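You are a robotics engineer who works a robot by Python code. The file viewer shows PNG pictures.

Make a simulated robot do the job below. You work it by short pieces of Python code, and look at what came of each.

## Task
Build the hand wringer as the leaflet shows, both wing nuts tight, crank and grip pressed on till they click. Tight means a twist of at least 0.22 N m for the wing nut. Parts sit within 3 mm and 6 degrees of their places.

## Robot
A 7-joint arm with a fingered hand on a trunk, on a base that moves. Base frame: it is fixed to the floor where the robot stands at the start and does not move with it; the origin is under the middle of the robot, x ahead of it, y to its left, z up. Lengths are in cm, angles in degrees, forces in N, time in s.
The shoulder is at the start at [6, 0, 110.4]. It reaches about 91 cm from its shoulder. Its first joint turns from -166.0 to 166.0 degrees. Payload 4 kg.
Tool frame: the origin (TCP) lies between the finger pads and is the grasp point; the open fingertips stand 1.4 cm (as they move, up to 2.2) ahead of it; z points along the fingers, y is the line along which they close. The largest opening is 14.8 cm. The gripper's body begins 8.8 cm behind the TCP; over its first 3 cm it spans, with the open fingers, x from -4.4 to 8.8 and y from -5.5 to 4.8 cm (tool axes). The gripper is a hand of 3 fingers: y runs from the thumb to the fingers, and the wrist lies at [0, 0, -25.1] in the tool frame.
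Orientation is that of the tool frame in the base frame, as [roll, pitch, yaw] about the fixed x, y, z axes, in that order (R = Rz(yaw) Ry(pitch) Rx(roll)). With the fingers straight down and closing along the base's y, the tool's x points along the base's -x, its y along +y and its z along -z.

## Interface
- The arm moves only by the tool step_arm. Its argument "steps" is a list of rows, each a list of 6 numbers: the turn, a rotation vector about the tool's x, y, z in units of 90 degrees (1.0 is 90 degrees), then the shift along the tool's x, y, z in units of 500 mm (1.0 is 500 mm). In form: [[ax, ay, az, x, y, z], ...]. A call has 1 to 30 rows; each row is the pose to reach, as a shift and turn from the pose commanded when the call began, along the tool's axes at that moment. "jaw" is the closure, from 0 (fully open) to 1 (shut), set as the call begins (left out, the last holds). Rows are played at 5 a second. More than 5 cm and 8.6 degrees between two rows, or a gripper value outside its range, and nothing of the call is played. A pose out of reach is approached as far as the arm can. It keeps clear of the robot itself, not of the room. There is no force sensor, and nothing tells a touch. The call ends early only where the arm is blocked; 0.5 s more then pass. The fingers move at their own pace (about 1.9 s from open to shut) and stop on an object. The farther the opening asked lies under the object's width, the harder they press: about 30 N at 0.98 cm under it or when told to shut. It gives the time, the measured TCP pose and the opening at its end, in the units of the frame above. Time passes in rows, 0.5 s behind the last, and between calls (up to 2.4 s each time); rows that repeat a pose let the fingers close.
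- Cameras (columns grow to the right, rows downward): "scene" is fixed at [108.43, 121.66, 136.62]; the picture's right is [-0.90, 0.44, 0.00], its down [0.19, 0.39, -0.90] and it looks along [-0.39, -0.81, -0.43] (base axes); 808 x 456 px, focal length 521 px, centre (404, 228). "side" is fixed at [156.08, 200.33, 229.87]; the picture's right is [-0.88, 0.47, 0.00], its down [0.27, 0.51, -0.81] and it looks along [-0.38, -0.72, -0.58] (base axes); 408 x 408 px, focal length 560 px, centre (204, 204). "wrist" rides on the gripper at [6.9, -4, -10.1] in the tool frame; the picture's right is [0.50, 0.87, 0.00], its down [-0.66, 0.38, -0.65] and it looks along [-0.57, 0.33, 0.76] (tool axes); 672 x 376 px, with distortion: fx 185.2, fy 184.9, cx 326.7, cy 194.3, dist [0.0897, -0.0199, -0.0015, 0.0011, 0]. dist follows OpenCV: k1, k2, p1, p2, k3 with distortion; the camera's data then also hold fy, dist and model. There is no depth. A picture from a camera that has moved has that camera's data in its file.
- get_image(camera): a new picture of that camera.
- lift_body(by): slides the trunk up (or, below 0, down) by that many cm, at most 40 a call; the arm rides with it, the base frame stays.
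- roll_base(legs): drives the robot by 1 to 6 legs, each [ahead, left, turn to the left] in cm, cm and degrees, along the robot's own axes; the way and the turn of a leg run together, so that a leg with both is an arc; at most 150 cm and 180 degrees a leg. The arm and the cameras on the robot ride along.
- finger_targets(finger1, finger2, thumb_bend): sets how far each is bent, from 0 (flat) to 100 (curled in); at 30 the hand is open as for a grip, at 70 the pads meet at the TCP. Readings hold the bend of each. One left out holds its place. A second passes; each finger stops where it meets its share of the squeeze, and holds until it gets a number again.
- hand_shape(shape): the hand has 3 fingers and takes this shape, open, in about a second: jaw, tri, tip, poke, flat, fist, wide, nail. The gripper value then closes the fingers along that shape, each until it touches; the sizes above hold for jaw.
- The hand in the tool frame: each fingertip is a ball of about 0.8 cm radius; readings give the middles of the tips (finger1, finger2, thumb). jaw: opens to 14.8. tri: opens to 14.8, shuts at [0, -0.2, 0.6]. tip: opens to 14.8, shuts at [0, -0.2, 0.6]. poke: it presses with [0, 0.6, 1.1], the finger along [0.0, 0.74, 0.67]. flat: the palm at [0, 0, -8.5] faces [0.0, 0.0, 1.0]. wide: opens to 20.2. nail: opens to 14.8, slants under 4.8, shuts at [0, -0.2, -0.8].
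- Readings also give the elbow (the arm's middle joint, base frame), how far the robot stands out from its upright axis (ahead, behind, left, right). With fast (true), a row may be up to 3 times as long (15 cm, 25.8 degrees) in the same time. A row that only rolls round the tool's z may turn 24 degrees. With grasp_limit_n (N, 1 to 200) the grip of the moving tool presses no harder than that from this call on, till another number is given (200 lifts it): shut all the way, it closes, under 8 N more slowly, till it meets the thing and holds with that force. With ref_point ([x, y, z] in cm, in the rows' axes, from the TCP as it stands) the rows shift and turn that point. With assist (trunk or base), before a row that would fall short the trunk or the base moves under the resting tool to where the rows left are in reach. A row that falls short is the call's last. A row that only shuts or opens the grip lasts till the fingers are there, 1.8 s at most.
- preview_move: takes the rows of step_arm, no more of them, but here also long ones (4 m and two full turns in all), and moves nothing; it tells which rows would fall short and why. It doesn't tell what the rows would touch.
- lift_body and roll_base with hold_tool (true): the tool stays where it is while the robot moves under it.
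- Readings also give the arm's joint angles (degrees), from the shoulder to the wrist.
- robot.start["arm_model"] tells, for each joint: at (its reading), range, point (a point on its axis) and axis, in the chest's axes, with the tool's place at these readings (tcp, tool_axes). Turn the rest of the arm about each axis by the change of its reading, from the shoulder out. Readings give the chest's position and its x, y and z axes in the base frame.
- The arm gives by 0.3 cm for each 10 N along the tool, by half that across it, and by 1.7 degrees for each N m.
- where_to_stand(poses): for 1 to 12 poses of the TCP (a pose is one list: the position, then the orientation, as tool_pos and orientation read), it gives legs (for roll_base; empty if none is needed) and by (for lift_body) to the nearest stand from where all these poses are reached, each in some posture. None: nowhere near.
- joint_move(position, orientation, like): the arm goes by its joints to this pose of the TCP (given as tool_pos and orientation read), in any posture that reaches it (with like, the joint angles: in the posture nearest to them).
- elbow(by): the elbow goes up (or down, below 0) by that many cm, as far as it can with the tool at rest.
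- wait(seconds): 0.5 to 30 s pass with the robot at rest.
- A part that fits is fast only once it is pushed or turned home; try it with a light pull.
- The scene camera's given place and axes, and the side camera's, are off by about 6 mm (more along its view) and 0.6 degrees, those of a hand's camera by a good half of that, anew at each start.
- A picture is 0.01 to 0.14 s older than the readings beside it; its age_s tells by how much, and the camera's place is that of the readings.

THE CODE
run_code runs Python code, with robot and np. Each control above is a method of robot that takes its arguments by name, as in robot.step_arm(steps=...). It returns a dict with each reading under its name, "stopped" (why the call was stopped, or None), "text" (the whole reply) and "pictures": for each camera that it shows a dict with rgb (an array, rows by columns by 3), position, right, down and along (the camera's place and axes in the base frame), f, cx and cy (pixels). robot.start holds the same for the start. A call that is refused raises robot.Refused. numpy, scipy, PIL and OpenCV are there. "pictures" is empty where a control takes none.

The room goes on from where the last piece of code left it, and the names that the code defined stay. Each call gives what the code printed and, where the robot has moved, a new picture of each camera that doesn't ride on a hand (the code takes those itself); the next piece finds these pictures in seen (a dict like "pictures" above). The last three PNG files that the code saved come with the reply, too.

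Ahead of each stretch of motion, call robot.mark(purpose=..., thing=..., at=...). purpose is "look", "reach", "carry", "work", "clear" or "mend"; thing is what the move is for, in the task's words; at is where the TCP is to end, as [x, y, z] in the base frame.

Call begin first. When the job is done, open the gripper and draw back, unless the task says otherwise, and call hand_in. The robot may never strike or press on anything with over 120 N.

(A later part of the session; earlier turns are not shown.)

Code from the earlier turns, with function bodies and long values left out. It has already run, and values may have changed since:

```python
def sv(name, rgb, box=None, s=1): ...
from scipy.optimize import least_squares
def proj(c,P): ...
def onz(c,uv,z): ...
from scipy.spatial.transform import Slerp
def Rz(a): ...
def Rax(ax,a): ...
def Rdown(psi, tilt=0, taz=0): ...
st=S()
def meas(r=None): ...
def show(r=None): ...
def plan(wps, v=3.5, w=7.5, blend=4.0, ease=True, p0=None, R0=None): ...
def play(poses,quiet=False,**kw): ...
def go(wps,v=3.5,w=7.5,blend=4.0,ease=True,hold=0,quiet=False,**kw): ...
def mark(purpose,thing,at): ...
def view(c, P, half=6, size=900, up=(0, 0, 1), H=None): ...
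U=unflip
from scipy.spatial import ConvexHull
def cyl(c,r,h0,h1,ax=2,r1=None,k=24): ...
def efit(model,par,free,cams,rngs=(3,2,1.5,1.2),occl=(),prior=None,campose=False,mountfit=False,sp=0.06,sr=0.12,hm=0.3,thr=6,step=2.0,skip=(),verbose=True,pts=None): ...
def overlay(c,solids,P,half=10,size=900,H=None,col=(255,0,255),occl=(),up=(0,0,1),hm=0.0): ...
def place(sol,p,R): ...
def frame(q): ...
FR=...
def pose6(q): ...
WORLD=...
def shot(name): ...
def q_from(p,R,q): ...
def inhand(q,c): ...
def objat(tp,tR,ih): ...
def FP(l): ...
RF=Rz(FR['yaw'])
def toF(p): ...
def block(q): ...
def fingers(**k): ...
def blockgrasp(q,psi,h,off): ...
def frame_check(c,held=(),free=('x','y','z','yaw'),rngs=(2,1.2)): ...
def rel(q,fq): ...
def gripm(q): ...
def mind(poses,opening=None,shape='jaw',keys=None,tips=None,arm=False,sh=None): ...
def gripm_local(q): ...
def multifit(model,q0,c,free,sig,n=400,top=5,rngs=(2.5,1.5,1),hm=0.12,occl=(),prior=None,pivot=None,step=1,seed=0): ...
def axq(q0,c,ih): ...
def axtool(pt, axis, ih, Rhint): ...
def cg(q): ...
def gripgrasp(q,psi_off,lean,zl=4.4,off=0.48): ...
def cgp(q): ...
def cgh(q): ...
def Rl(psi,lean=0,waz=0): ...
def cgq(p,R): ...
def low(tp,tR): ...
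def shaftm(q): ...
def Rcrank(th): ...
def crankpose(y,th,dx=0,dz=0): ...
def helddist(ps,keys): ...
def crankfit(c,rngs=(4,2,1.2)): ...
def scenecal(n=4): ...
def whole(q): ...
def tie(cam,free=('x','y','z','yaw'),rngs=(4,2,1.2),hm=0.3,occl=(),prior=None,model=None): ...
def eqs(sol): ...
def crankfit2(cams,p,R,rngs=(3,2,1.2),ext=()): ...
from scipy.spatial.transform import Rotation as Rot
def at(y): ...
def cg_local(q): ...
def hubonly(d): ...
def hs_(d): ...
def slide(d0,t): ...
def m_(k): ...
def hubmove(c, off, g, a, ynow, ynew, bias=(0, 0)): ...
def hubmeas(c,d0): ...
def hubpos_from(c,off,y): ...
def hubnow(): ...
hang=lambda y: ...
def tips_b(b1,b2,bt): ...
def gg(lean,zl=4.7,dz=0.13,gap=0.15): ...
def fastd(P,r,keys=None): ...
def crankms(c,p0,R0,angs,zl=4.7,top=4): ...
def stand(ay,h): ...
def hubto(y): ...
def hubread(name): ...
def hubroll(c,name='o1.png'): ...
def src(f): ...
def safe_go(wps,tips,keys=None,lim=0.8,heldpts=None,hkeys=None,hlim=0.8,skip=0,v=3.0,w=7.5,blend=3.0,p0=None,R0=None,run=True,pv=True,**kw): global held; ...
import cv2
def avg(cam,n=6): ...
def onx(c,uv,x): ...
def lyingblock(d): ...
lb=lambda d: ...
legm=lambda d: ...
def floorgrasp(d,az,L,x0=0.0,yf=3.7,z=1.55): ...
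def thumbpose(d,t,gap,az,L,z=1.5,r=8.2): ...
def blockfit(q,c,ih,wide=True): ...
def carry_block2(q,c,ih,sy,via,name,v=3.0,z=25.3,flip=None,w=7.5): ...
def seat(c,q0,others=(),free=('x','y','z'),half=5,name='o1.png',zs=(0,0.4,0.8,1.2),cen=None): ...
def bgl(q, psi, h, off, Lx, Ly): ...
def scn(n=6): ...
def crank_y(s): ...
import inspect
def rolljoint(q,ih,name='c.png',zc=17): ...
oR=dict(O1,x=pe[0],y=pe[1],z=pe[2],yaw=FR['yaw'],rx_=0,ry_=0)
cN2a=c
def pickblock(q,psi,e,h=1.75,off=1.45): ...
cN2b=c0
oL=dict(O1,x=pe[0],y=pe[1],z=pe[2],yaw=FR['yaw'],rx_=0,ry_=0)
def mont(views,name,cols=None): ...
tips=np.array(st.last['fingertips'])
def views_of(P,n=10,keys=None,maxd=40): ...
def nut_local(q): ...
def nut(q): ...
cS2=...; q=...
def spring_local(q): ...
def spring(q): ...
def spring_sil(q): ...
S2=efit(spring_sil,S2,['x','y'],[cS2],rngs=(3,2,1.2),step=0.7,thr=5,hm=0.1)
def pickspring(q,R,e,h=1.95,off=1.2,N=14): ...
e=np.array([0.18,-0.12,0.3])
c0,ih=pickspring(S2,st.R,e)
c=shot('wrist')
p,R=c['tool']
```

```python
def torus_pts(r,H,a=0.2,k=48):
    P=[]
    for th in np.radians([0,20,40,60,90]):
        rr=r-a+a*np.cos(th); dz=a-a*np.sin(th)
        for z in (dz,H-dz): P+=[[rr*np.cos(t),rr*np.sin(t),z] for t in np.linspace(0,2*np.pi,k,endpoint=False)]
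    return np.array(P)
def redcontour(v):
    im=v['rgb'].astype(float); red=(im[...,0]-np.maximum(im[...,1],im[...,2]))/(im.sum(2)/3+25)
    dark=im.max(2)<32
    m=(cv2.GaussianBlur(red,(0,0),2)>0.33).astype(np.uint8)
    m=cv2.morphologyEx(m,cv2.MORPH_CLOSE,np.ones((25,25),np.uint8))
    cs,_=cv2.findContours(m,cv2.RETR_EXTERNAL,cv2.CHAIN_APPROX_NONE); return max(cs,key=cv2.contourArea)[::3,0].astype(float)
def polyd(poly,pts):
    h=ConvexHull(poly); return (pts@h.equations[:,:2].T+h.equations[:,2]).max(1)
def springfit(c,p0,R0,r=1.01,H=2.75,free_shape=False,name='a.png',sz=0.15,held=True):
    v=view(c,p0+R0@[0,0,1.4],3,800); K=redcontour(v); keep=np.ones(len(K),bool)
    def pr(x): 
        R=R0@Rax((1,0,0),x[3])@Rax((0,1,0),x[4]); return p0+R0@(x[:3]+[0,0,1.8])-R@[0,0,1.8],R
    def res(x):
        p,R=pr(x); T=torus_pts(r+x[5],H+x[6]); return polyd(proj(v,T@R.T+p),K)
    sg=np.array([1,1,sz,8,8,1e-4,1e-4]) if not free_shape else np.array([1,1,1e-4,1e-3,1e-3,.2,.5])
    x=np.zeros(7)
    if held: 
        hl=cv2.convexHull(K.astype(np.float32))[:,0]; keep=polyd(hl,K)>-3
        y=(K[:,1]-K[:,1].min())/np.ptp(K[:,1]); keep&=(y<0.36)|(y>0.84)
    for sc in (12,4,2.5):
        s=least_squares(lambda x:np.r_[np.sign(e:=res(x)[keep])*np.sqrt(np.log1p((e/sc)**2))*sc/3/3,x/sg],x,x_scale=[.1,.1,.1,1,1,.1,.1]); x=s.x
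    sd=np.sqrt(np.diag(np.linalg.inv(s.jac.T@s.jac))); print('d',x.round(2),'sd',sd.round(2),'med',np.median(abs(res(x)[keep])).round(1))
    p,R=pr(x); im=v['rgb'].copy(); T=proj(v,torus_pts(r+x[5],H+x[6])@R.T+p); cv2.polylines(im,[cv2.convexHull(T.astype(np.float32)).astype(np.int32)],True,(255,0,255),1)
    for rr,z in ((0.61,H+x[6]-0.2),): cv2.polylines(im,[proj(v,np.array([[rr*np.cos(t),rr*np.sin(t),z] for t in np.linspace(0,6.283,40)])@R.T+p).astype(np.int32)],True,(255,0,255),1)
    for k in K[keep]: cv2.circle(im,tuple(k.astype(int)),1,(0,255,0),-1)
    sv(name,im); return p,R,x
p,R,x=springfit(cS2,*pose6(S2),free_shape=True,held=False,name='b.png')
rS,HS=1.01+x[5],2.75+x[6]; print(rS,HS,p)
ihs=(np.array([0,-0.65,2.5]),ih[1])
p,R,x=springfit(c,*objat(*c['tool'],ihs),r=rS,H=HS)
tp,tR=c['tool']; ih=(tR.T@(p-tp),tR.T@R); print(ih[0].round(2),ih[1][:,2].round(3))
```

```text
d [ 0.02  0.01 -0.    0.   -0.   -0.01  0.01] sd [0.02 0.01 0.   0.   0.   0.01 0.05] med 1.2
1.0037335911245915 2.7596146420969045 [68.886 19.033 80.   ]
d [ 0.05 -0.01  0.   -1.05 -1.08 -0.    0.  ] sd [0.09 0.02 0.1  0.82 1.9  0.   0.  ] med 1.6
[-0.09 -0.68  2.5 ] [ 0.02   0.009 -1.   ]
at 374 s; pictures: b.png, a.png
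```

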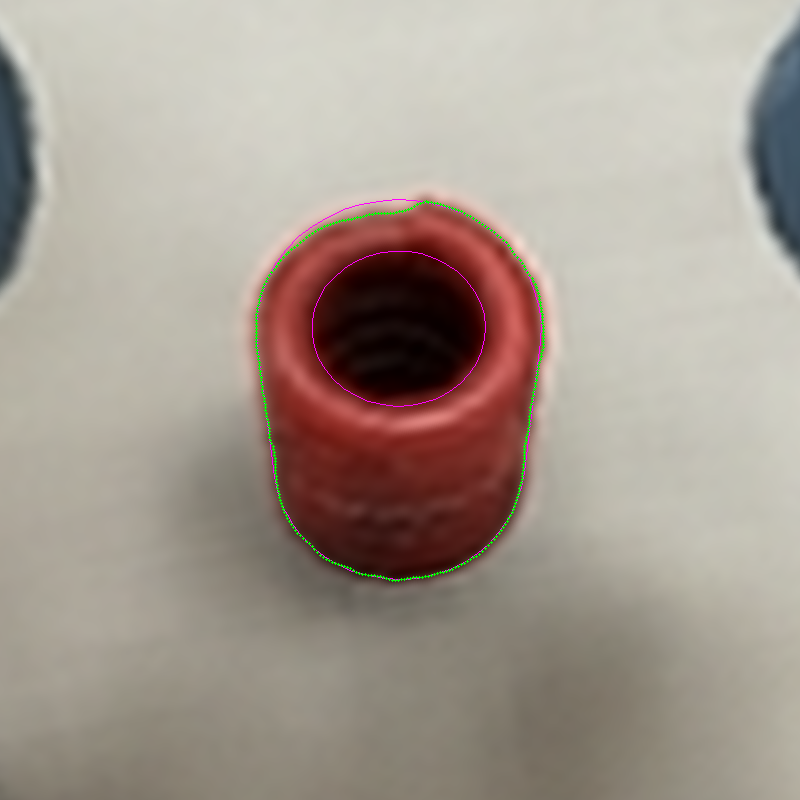

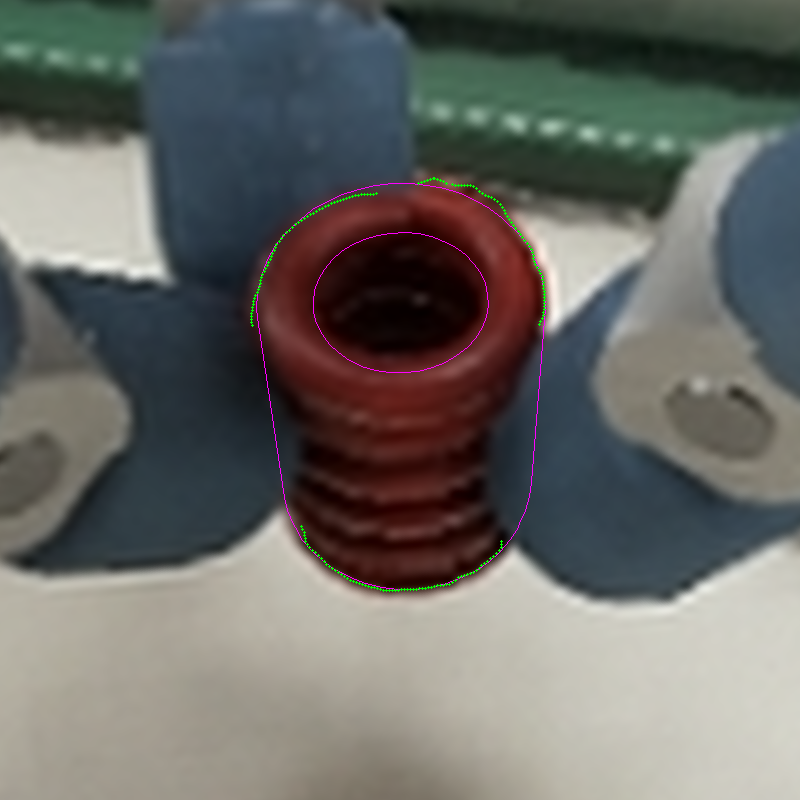

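```python
def upright_tool(pb,ih,psi):
    # tool pose that sets the held round part upright with its foot at pb, the hand turned to psi
    R0=Rdown(psi); a=R0@ih[1][:,2]; rv=np.cross(a,[0,0,1]); R=Rot.from_rotvec(rv/np.linalg.norm(rv)*np.arcsin(np.linalg.norm(rv))).as_matrix()@R0 if np.linalg.norm(rv)>1e-6 else R0
    return np.array(pb,float)-R@ih[0],R
tips=np.array(st.last['fingertips'])
for zb in (18.2,18.6,19.0,19.4):
    tp,tR=upright_tool(FP([0,-12.5,zb]),ih,FR['yaw']); print(zb,tp.round(2),mind([(tp,tR)],tips=tips,keys=['frame']),mind([(tp,tR)],tips=tips,keys=['in_blue','in_oL']))
hp=torus_pts(1.0,2.76,k=12)@ih[1].T+ih[0]
tp,tR=upright_tool(FP([0,-12.5,23.2]),ih,FR['yaw']); sl=Slerp([0,1],Rot.from_matrix([st.R,tR]))
wps=[([69.5,20.3,97],st.R),([73,19,107],sl(0.5).as_matrix()),(tp+[0,5.5,3.6],tR),(tp+[0,0,2.6],tR),(tp,tR)]
ps=plan(wps,v=3.2,blend=3); held=hp
for i in range(len(ps)): print(i,ps[i][0].round(1),mind([ps[i]],tips=tips,keys=['frame','leaflet','in_blue']),helddist([ps[i]],['frame','in_blue']))
```

```text
18.2 [ 82.51   8.17 100.74] (-0.13, 'frame', 'f1distal') (0.51, 'in_oL', 'thumbdistal')
18.6 [ 82.51   8.17 101.14] (-0.13, 'frame', 'f1distal') (0.71, 'in_oL', 'thumbdistal')
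19.0 [ 82.51   8.17 101.54] (-0.13, 'frame', 'f1distal') (0.92, 'in_oL', 'thumbdistal')
19.4 [ 82.51   8.17 101.94] (0.0, 'frame', 'f1distal') (1.16, 'in_oL', 'thumbdistal')
0 [69.  20.3 87.9] (2.19, 'leaflet', 'camera') (7.0, 'frame', 0)
1 [69.2 20.3 91.1] (3.86, 'leaflet', 'camera') (9.21, 'frame', 0)
2 [69.4 20.3 94.3] (5.53, 'leaflet', 'camera') (9.84, 'in_blue', 0)
3 [69.8 20.2 97.5] (6.62, 'in_blue', 'f2knuckle') (9.26, 'in_blue', 0)
4 [ 70.7  19.8 100.6] (7.48, 'in_blue', 'f2mid') (8.59, 'in_blue', 0)
5 [ 71.8  19.4 103.6] (8.61, 'in_blue', 'f2mid') (8.71, 'in_blue', 0)
6 [ 73.2  18.8 106.2] (9.57, 'in_blue', 'f2distal') (9.15, 'in_blue', 0)
7 [ 75.4  17.6 107.6] (7.98, 'frame', 'thumbmid') (8.76, 'in_blue', 0)
8 [ 78.2  16.1 108.3] (6.17, 'frame', 'thumbdistal') (7.0, 'frame', 0)
9 [ 80.9  14.5 108.9] (5.11, 'frame', 'thumbdistal') (5.62, 'frame', 0)
10 [ 82.4  12.2 109. ] (4.08, 'frame', 'thumbdistal') (4.05, 'frame', 0)
11 [ 82.5   9.1 108.5] (3.21, 'frame', 'thumbdistal') (2.29, 'frame', 0)
12 [ 82.5   8.2 106.9] (1.67, 'frame', 'f1distal') (1.06, 'frame', 0)
13 [ 82.5   8.2 105.7] (0.8, 'frame', 'f1distal') (0.94, 'frame', 0)
at 374 s; pictures: none, as the robot has not moved
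```

```python
def springlook(ih,sy,oq):
    c=shot('wrist'); p,R,x=springfit(c,*objat(*c['tool'],ih),r=rS,H=HS,name='b.png',sz=0.08)
    tp,tR=c['tool']; ih=(tR.T@(p-tp),tR.T@R); print('in hand',ih[0].round(2),ih[1][:,2].round(3))
    q=q_from(p,R,S2); fq=frame_check(c,spring(q)); print('spring rel frame',rel(q,fq)[0].round(2),(RF.T@R[:,2]).round(3))
    off=np.array([fq[k]-FR[k] for k in 'xyz'])
    ob=dict(oq,x=oq['x']+off[0],y=oq['y']+off[1],z=oq['z']+off[2])
    ob=efit(block,ob,['x','y'],[c],rngs=(2,1.2),hm=0.1,step=1,thr=4,occl=eqs(frame(fq)+spring(q)+WORLD['in_blue']),verbose=False,prior=dict(x=0.08,y=0.1)); print('orange rel frame',rel(ob,fq)[0].round(2))
    sv('a.png',overlay(c,block(ob)+frame(fq)+spring_sil(q),FP([0,sy*12.5,21.5]),5,900,hm=0.1)['rgb'])
    return c,ih,q,fq,ob
if safe_go(wps,tips,heldpts=hp,hlim=0.8,lim=0.7,v=3.2,blend=3):
    print(st.last['fingertips'])
    oL['z']=FR['z']+15.78; oR['z']=FR['z']+15.78
    c,ih,q,fq,ob=springlook(ih,-1,oL)
```

```text
14 rows; hand (0.8, 'frame', 'f1distal') held (0.94, 'frame', 13)
every row is in reach
t=376.8 T-pos [ 82.52   8.09 106.  ] err [ 0.01 -0.08  0.26] rot err [-0.3 -0.2  0.2] open 1.35 bend [67.0, 67.0, 66.0] J [19.5, 15.0, 53.8, 108.2, -14.4, 62.8, 128.9] stopped: None
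[[1.08, 0.73, 0.73], [-0.97, 0.66, 0.81], [0.02, -2.01, 0.89]]
d [ -0.04   0.13   0.03 -11.4    5.92   0.     0.  ] sd [0.07 0.03 0.08 3.06 4.55 0.   0.  ] med 3.1
in hand [ 0.08 -0.94  2.42] [-0.04   0.223 -0.974]
x=82.253(0.01) y=19.862(0.01) z=80.139(0.02) yaw=0.483(0.04)
   wrist 549 med|e|=0.29 
spring rel frame [  0.02 -12.68  23.47] [0.057 0.219 0.974]
orange rel frame [  0.03 -12.39  15.78]
at 377 s; pictures: scene, side, b.png, a.png
```

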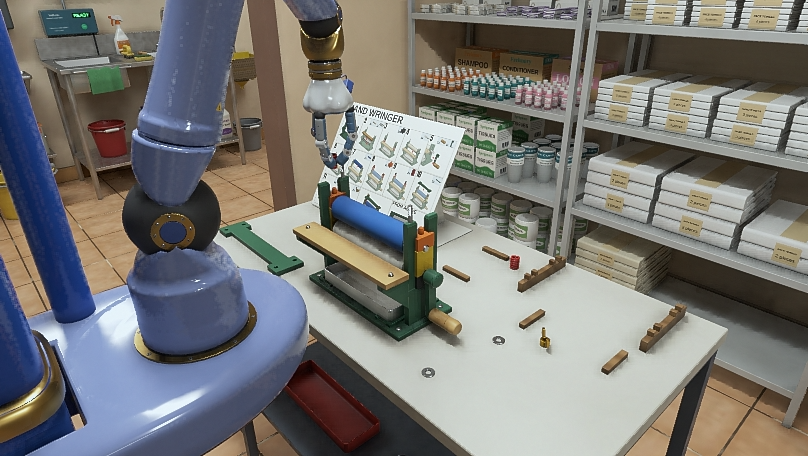

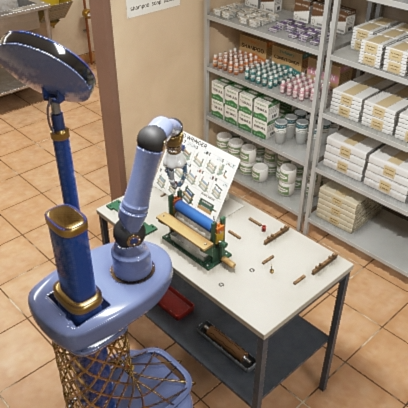

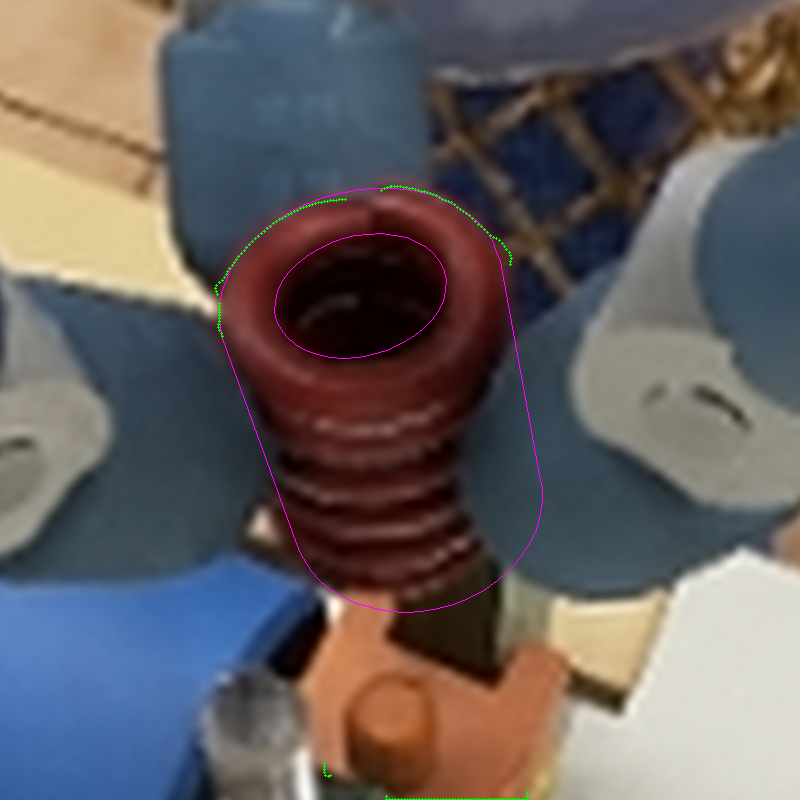

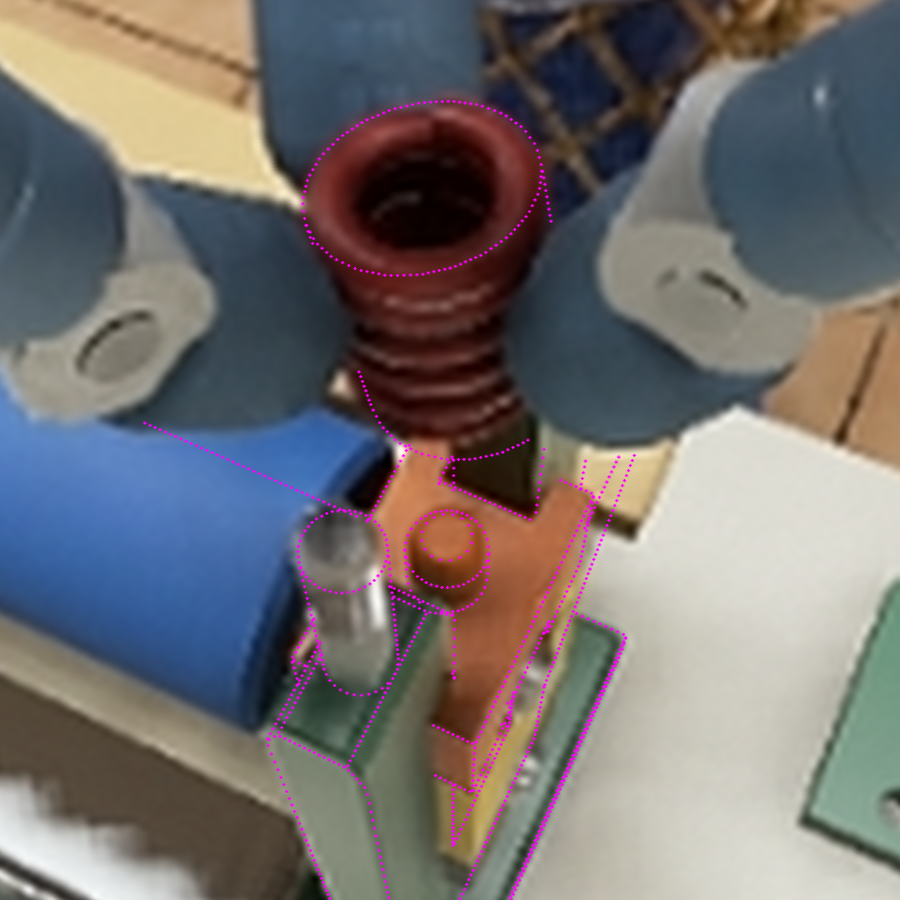

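```python
v=view(c,c['tool'][0]+c['tool'][1]@[0,-0.5,1.1],3,800); im=v['rgb'].astype(float)
for nm,(a,b) in dict(ring=(300,250),coil=(480,390),low=(565,390),orange=(680,470),peg=(760,400),orange2=(640,350)).items(): print(nm,im[a,b])
def redcontour(v):
    im=cv2.GaussianBlur(v['rgb'].astype(float),(0,0),2); Rr,G,B=im[...,0],im[...,1],im[...,2]
    red=(Rr-np.maximum(G,B))/(im.sum(2)/3+25); org=(G-B)/(Rr+10)
    m=((red>0.33)&(org<0.11)).astype(np.uint8)
    m=cv2.morphologyEx(m,cv2.MORPH_CLOSE,np.ones((19,19),np.uint8)); m=cv2.morphologyEx(m,cv2.MORPH_OPEN,cv2.getStructuringElement(cv2.MORPH_ELLIPSE,(61,61)))
    cs,_=cv2.findContours(m,cv2.RETR_EXTERNAL,cv2.CHAIN_APPROX_NONE); return max(cs,key=cv2.contourArea)[::3,0].astype(float)
ih=(np.array([-0.05,-0.5,2.5]),Rdown(0))
c,ih,q,fq,ob=springlook(ih,-1,oL)
print(robot.wait.__doc__ if False else '')
```

```text
ring [116.  70.  60.]
coil [50. 12.  9.]
low [74. 33. 29.]
orange [158. 104.  77.]
peg [81. 39. 13.]
orange2 [206. 142. 102.]
d [-0.03  0.03  0.   -4.29 -2.48  0.   -0.  ] sd [0.05 0.03 0.07 1.04 1.25 0.   0.  ] med 2.1
in hand [-0.1  -0.61  2.49] [ 0.043  0.075 -0.996]
x=82.252(0.01) y=19.862(0.01) z=80.138(0.02) yaw=0.481(0.04)
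   wrist 547 med|e|=0.29 
spring rel frame [  0.2  -12.34  23.4 ] [-0.025  0.071  0.997]
orange rel frame [  0.03 -12.39  15.78]
at 377 s; pictures: b.png, a.png
```

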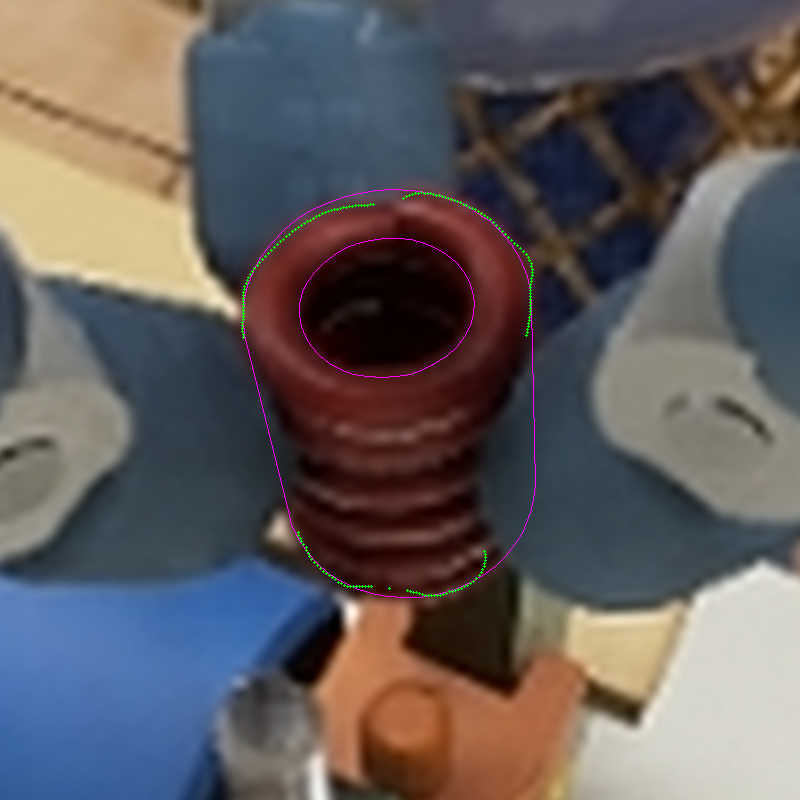

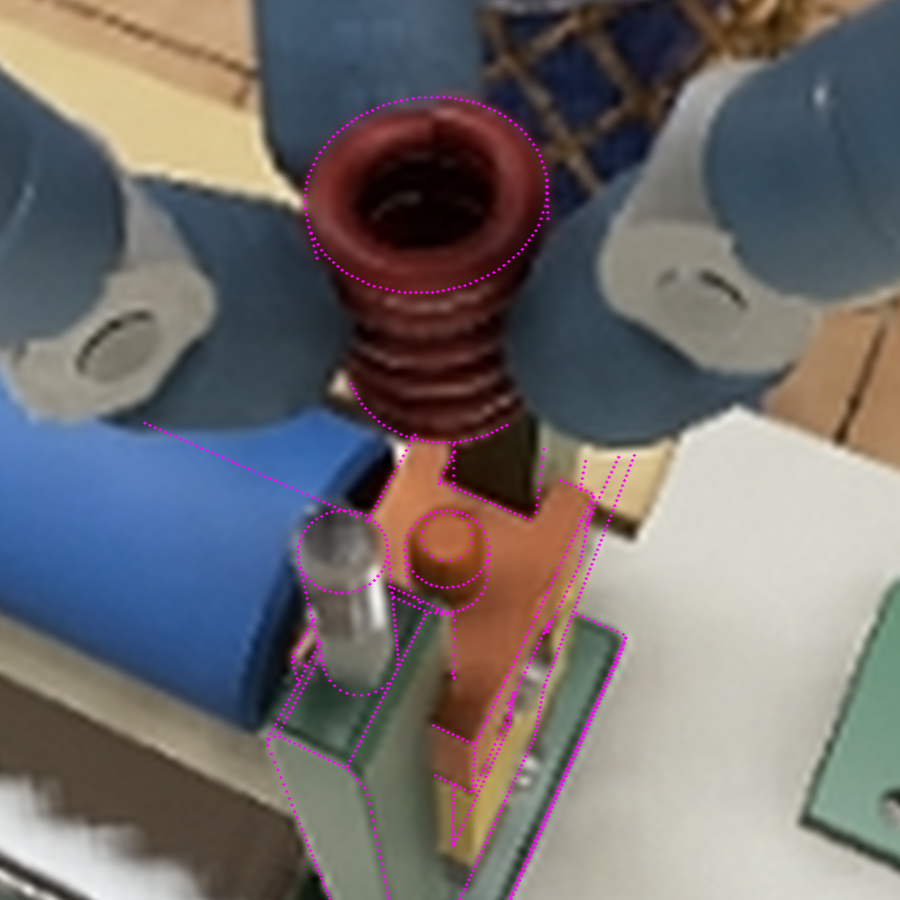

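```python
def FQ(fq,l): return np.array([fq['x'],fq['y'],fq['z']])+Rz(fq['yaw'])@np.array(l,float)
def toFQ(fq,p): return Rz(fq['yaw']).T@(np.array(p)-[fq['x'],fq['y'],fq['z']])
tips=np.array(st.last['fingertips'])
p,R=pose6(q); dR=Rax(RF[:,0],-3)
Rt=dR@st.R; tl=np.array([0.02,-12.41])
def cmd(z): return FQ(fq,[*tl,z])+dR@(st.p-p)
for z in (20.2,19.4,18.7):
    tR=dR@c['tool'][1]; tp=FP([*tl,z])-tR@ih[0]; print(z,mind([(tp,tR)],tips=tips,keys=['frame']),[toF(t).round(2) for t in tips@tR.T+tp])
p20=cmd(20.3); p22=cmd(22.2)
go([(p22,Rt),(p20,Rt)],v=1.0,blend=0,ease=False); print(st.last['fingertips'])
c,ih2,q,fq,ob=springlook(ih,-1,oL)
```

```text
20.2 (0.38, 'frame', 'f2distal') [array([ -1.13, -10.99,  21.91]), array([  0.92, -11.06,  21.8 ]), array([ -0.07, -13.73,  21.87])]
19.4 (0.09, 'frame', 'f2distal') [array([ -1.13, -10.99,  21.11]), array([  0.92, -11.06,  21.  ]), array([ -0.07, -13.73,  21.07])]
18.7 (0.03, 'frame', 'f2distal') [array([ -1.13, -10.99,  20.41]), array([  0.92, -11.06,  20.3 ]), array([ -0.07, -13.73,  20.37])]
t=378.0 T-pos [ 82.31   8.23 103.12] err [-0.02  0.01  0.52] rot err [-0.1 -0.2  0. ] open 1.35 bend [67.0, 67.0, 66.0] J [20.2, 17.0, 52.6, 111.8, -14.1, 56.2, 127.8] stopped: None
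[[1.08, 0.73, 0.73], [-0.97, 0.66, 0.81], [0.02, -2.01, 0.89]]
d [-0.02  0.01 -0.02  2.97 -5.13 -0.   -0.  ] sd [0.06 0.04 0.07 1.68 1.6  0.   0.  ] med 2.5
in hand [-0.24 -0.5   2.5 ] [ 0.132  0.023 -0.991]
x=82.320(0.01) y=19.886(0.01) z=80.073(0.02) yaw=0.443(0.04)
   wrist 611 med|e|=0.30 
spring rel frame [  0.1  -12.24  20.48] [-0.116  0.067  0.991]
orange rel frame [  0.04 -12.49  15.78]
at 378 s; pictures: scene, side, b.png, a.png
```

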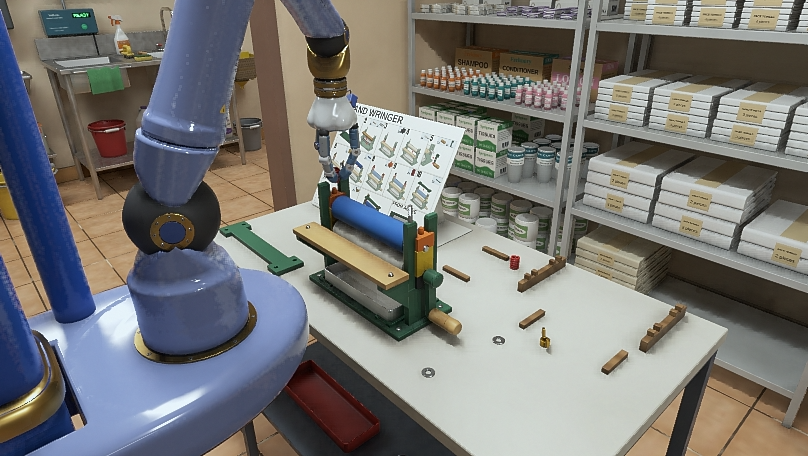

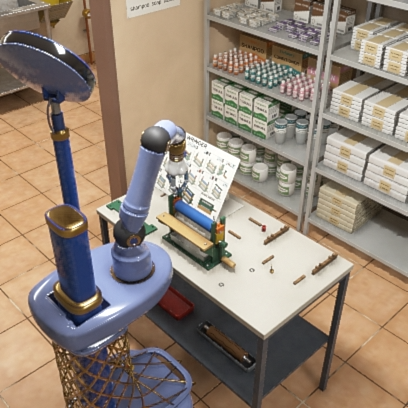

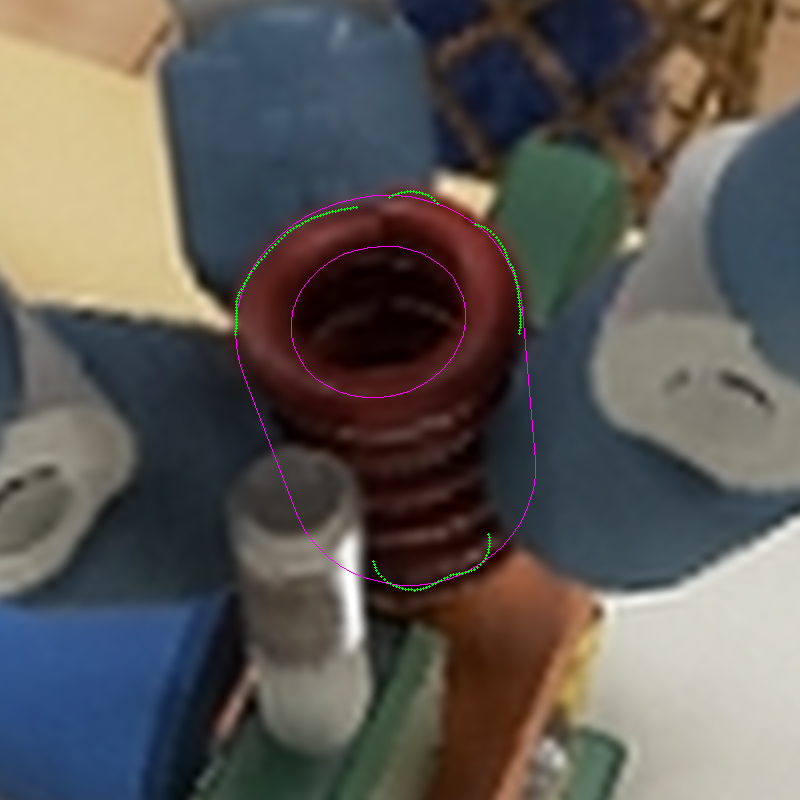

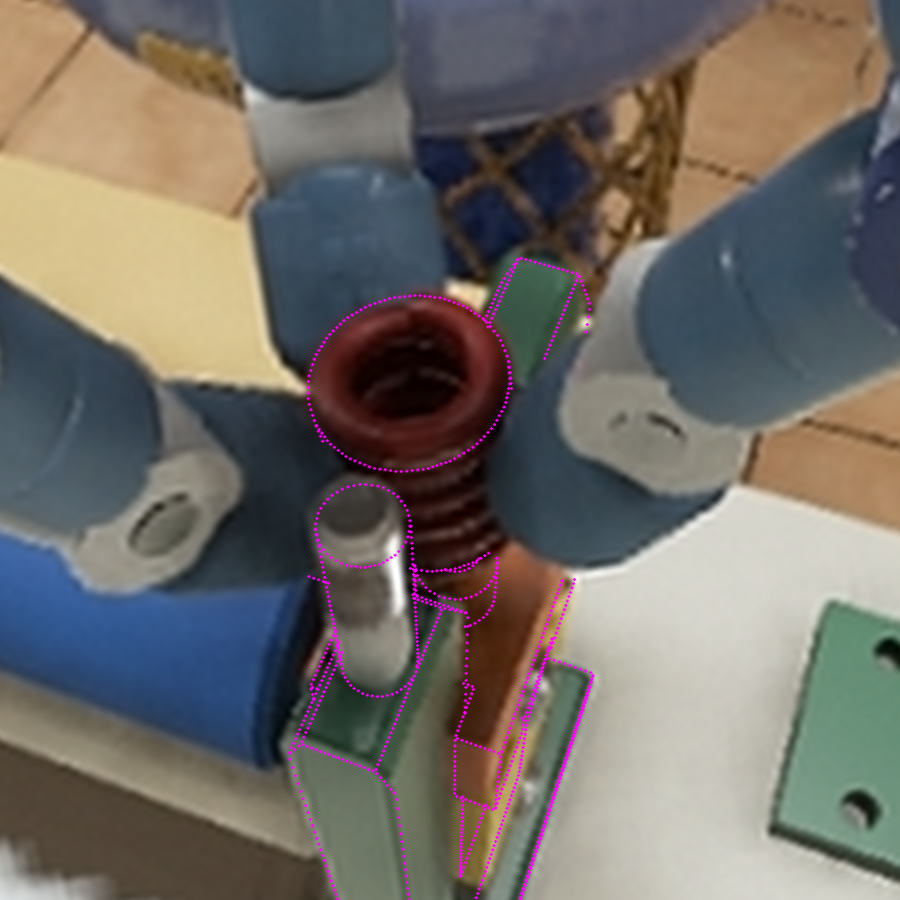

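```python
p,R=objat(*c['tool'],ih); l=toFQ(fq,p); print(l.round(2),(RF.T@R[:,2]).round(3))
d=RF@np.array([0.03-l[0],-12.43-l[1],0]); z0=st.p[2]-l[2]
print(d)
b=st.p+d
play([(np.r_[b[:2],z0+z],st.R) for z in (20.0,19.5,19.1,18.8)]); print(st.last['fingertips'])
c=shot('wrist'); p,R=objat(*c['tool'],ih); q=q_from(p,R,S2); fq=frame_check(c,spring(q)); print(toFQ(fq,p).round(2))
sv('a.png',overlay(c,frame(fq)+spring_sil(q),FP([0,-12.5,20.5]),4,900,hm=0.1)['rgb'])
```

```text
[ -0.04 -12.35  20.5 ] [-0.027  0.12   0.992]
[ 0.07  -0.083  0.   ]
t=379.0 T-pos [ 82.63   8.02 101.1 ] err [ 0.23 -0.12  0.2 ] rot err [-0.1 -0.2  0. ] open 1.36 bend [66.0, 67.0, 66.0] J [18.4, 18.5, 51.3, 113.8, -15.9, 53.2, 129.7] stopped: None
[[1.08, 0.73, 0.73], [-0.96, 0.7, 0.75], [-0.02, -1.9, 0.78]]
x=82.353(0.01) y=19.940(0.01) z=80.106(0.01) yaw=0.460(0.03)
   wrist 653 med|e|=0.28 
[  0.19 -12.55  18.61]
at 379 s; pictures: scene, side, a.png
```

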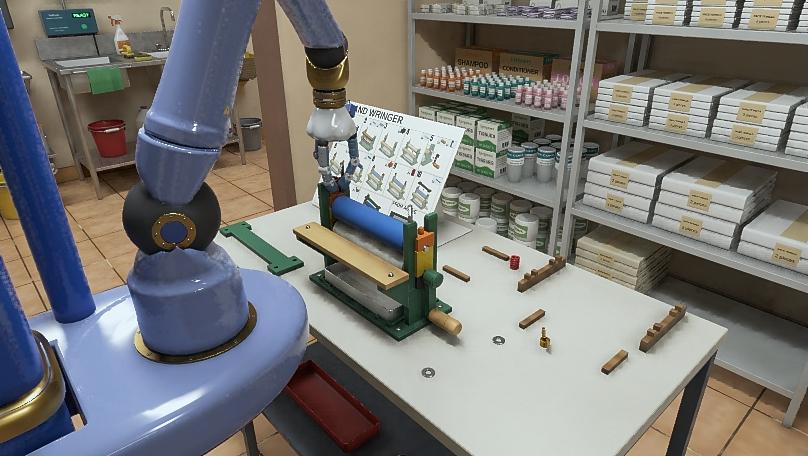

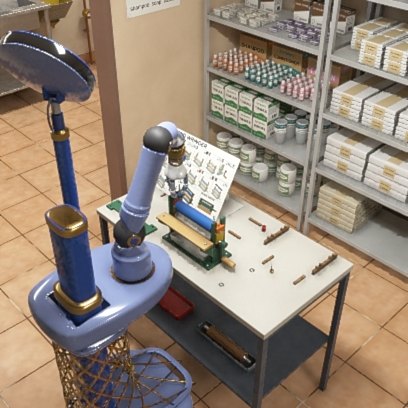

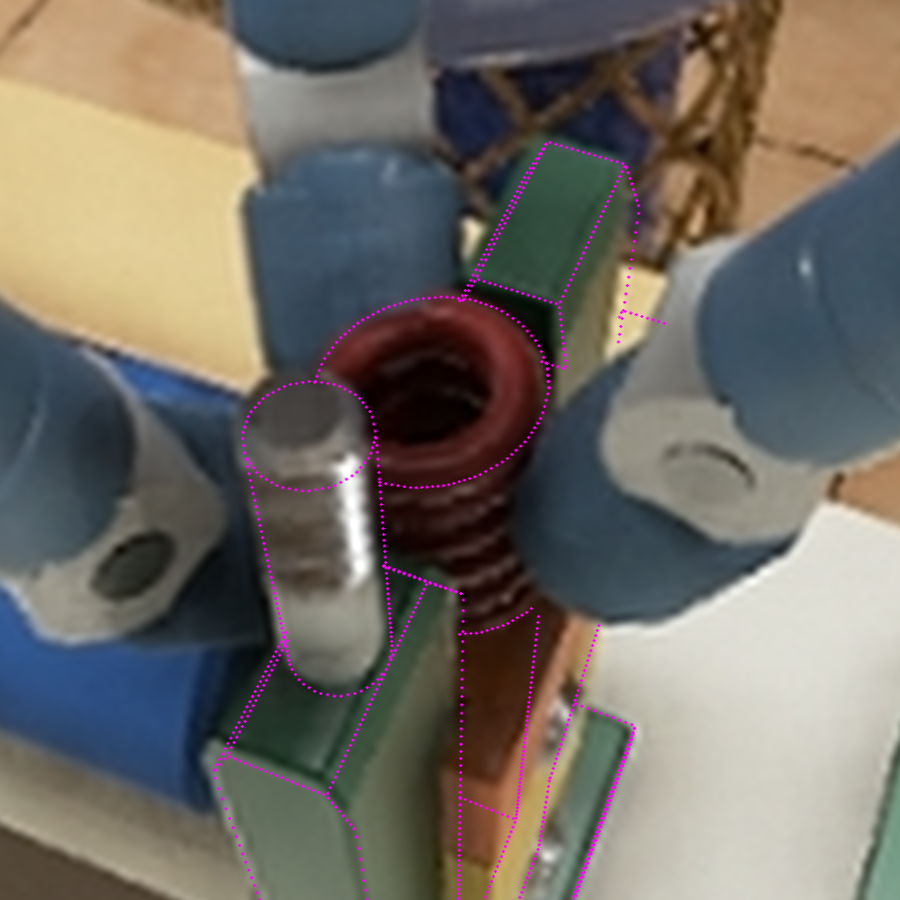

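```python
mark('clear','spring',st.p+[0,0,8])
fingers(finger1=64,finger2=64,thumb_bend=56)
c=shot('wrist'); fq=frame_check(c)
ps_=FQ(fq,[0,-12.48,18.2]); sq=dict(S2,x=ps_[0],y=ps_[1],z=ps_[2],rx_=0,ry_=0,r=1.0,H=2.76)
sv('a.png',overlay(c,frame(fq)+spring_sil(sq),FP([0,-12.5,20.5]),4,900,hm=0.1)['rgb'])
```

```text
t=380.3 T-pos [ 82.59   7.96 101.03] err [ 0.19 -0.18  0.13] rot err [-0.1 -0.2  0.1] open 3.32 bend [64.0, 64.0, 56.0] J [18.4, 18.5, 51.3, 113.8, -15.8, 53.2, 129.7] stopped: None
[[1.47, 1.03, 0.8], [-1.61, 1.02, 0.67], [0.03, -3.58, 0.58]]
x=82.327(0.01) y=19.975(0.01) z=80.021(0.01) yaw=0.466(0.03)
   wrist 741 med|e|=0.36
at 380 s; pictures: scene, side, a.png
```

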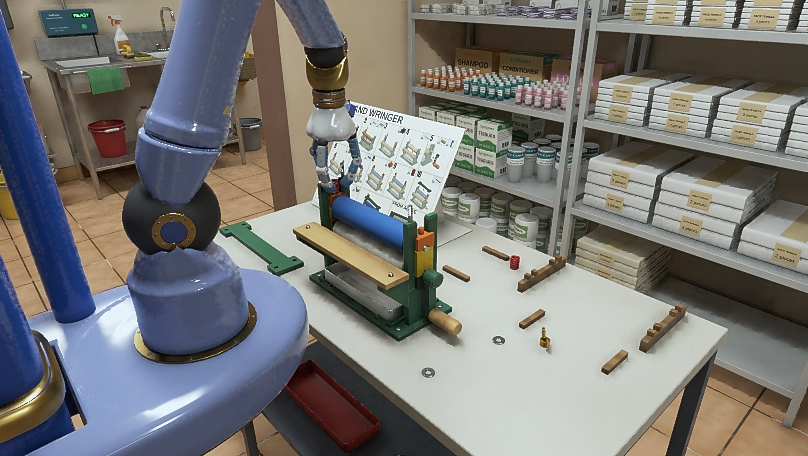

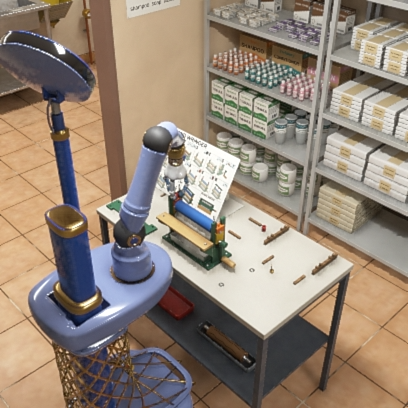

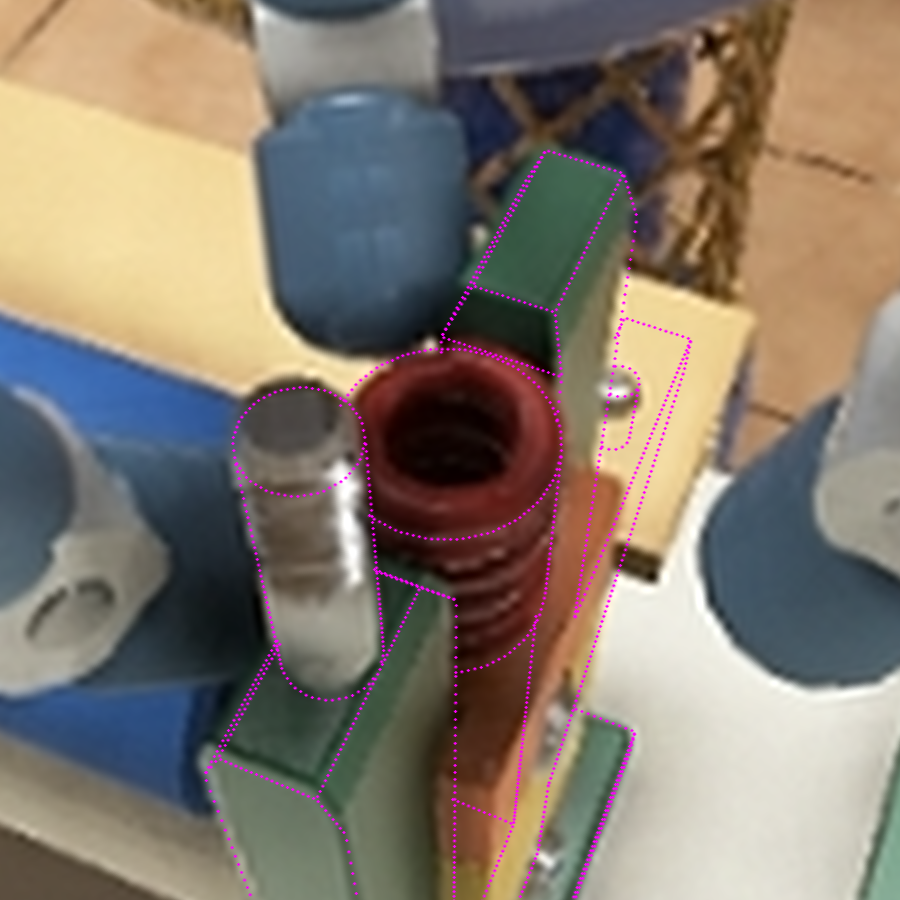

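```python
ps_=FP([0,-12.48,18.2]); sL=dict(sq,x=ps_[0],y=ps_[1],z=ps_[2]); WORLD['in_sL']=spring(sL)
S1=dict(S2,x=54.1,y=31.6,z=80.0,rx_=0,ry_=0); WORLD['spr1']=spring(S1)
tips=np.array(st.last['fingertips'])
for psi in (0,15,30):
  for lean in (5,9):
    R=Rl(psi,lean,-5); pg=np.array([S1['x'],S1['y'],81.95])+R[:,1]*1.0-0.6*R[:,2]
    print(psi,lean,np.linalg.norm(pg-25.1*R[:,2]-[118.3,26,110.2]).round(1),[mind([(pg-R[:,2]*dz,R) for dz in (0,2,4,8,12)],tips=tips,keys=[k],arm=True) for k in ('leaflet','frame','cradle','bsticks','table','spr1')])
for V in WORLD['cradle']: print(V.min(0),V.max(0))
```

```text
0 5 62.4 [(11.32, 'leaflet', 'thumbknuckle'), (9.48, 'frame', 'arm'), (1.66, 'cradle', 'f2mid'), (0.38, 'bsticks', 'thumbdistal'), (0.94, 'table', 'f2distal'), (0.66, 'spr1', 'f1distal')]
0 9 60.6 [(11.21, 'leaflet', 'thumbknuckle'), (10.42, 'frame', 'arm'), (1.61, 'cradle', 'f2mid'), (0.37, 'bsticks', 'thumbdistal'), (0.84, 'table', 'f2distal'), (0.66, 'spr1', 'f1distal')]
15 5 62.6 [(10.73, 'leaflet', 'camera'), (9.31, 'frame', 'arm'), (1.01, 'cradle', 'f2mid'), (0.86, 'bsticks', 'thumbdistal'), (0.99, 'table', 'f2distal'), (0.66, 'spr1', 'f1distal')]
15 9 60.8 [(10.58, 'leaflet', 'camera'), (10.39, 'frame', 'arm'), (0.96, 'cradle', 'f2mid'), (0.83, 'bsticks', 'thumbdistal'), (0.93, 'table', 'f2distal'), (0.66, 'spr1', 'f1distal')]
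30 5 62.8 [(9.27, 'leaflet', 'camera'), (9.16, 'frame', 'arm'), (0.65, 'cradle', 'f2mid'), (1.45, 'bsticks', 'thumbdistal'), (1.02, 'table', 'thumbdistal'), (0.66, 'spr1', 'f1distal')]
30 9 61.1 [(9.12, 'leaflet', 'camera'), (10.33, 'frame', 'arm'), (0.61, 'cradle', 'f2mid'), (1.41, 'bsticks', 'thumbdistal'), (0.92, 'table', 'thumbdistal'), (0.66, 'spr1', 'f1distal')]
[44.8 37.  80. ] [61.5 38.4 83.3]
[44.5 62.5 80. ] [61.3 64.  83.3]
at 380 s; pictures: none, as the robot has not moved
```

```python
Rg=Rl(15,5,-5); pg=np.array([S1['x'],S1['y'],81.95])+Rg[:,1]*1.0-0.6*Rg[:,2]
sl=Slerp([0,1],Rot.from_matrix([st.R,Rg]))
wps=[(st.p+[0,0.4,7.5],st.R),(np.array([75.0,19,108.5]),sl(0.35).as_matrix()),(np.array([61,30,98]),sl(0.85).as_matrix()),(pg-Rg[:,2]*9,Rg),(pg-Rg[:,2]*4.2,Rg)]
ps=plan(wps,v=4.0,blend=4)
for k in ['frame','in_blue','in_sL','spr1','cradle','leaflet']: print(k,mind(ps[3:],tips=tips,keys=[k],arm=True),mind(ps[:3],tips=tips,keys=[k],arm=True))
print([mind([ps[i]],tips=tips,keys=['frame'])[0] for i in range(5)],mind([(st.p,st.R)],tips=tips,keys=['frame']))
mark('reach','spring',pg)
if safe_go(wps,tips,lim=0.45,v=4.0,blend=4):
    c=shot('wrist'); cS1=c
    p,R,x=springfit(c,*pose6(S1),r=rS,H=HS,free_shape=True,held=False,name='a.png'); print(p)
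    sv('b.png',c['rgb'][::-1,::-1],s=2)
```

```text
frame (4.0, 'frame', 'thumbdistal') (0.58, 'frame', 'f1distal')
in_blue (8.89, 'in_blue', 'f2distal') (3.32, 'in_blue', 'f1distal')
in_sL (6.94, 'in_sL', 'thumbdistal') (0.95, 'in_sL', 'f2distal')
spr1 (2.61, 'spr1', 'f1distal') (37.4, 'spr1', 'f1mid')
cradle (3.23, 'cradle', 'f2distal') (37.52, 'cradle', 'f1mid')
leaflet (7.61, 'leaflet', 'camera') (21.93, 'leaflet', 'camera')
[0.58, 1.71, 3.05, 4.0, 6.9] (0.16, 'frame', 'f2distal')
15 rows; hand (0.58, 'frame', 'f1distal') held None
every row is in reach
t=383.7 T-pos [54.25 32.34 86.94] err [-0.01 -0.18  0.18] rot err [-0.1 -0.3  0.2] open 3.15 bend [64.0, 64.0, 56.0] J [20.9, 67.5, 36.9, 52.6, -37.5, 64.7, 85.0] stopped: None
d [-0.2   0.07 -0.    0.    0.   -0.02  0.08] sd [0.01 0.01 0.   0.   0.   0.01 0.06] med 1.5
[53.897 31.667 80.   ]
at 384 s; pictures: scene, side, a.png, b.png
```

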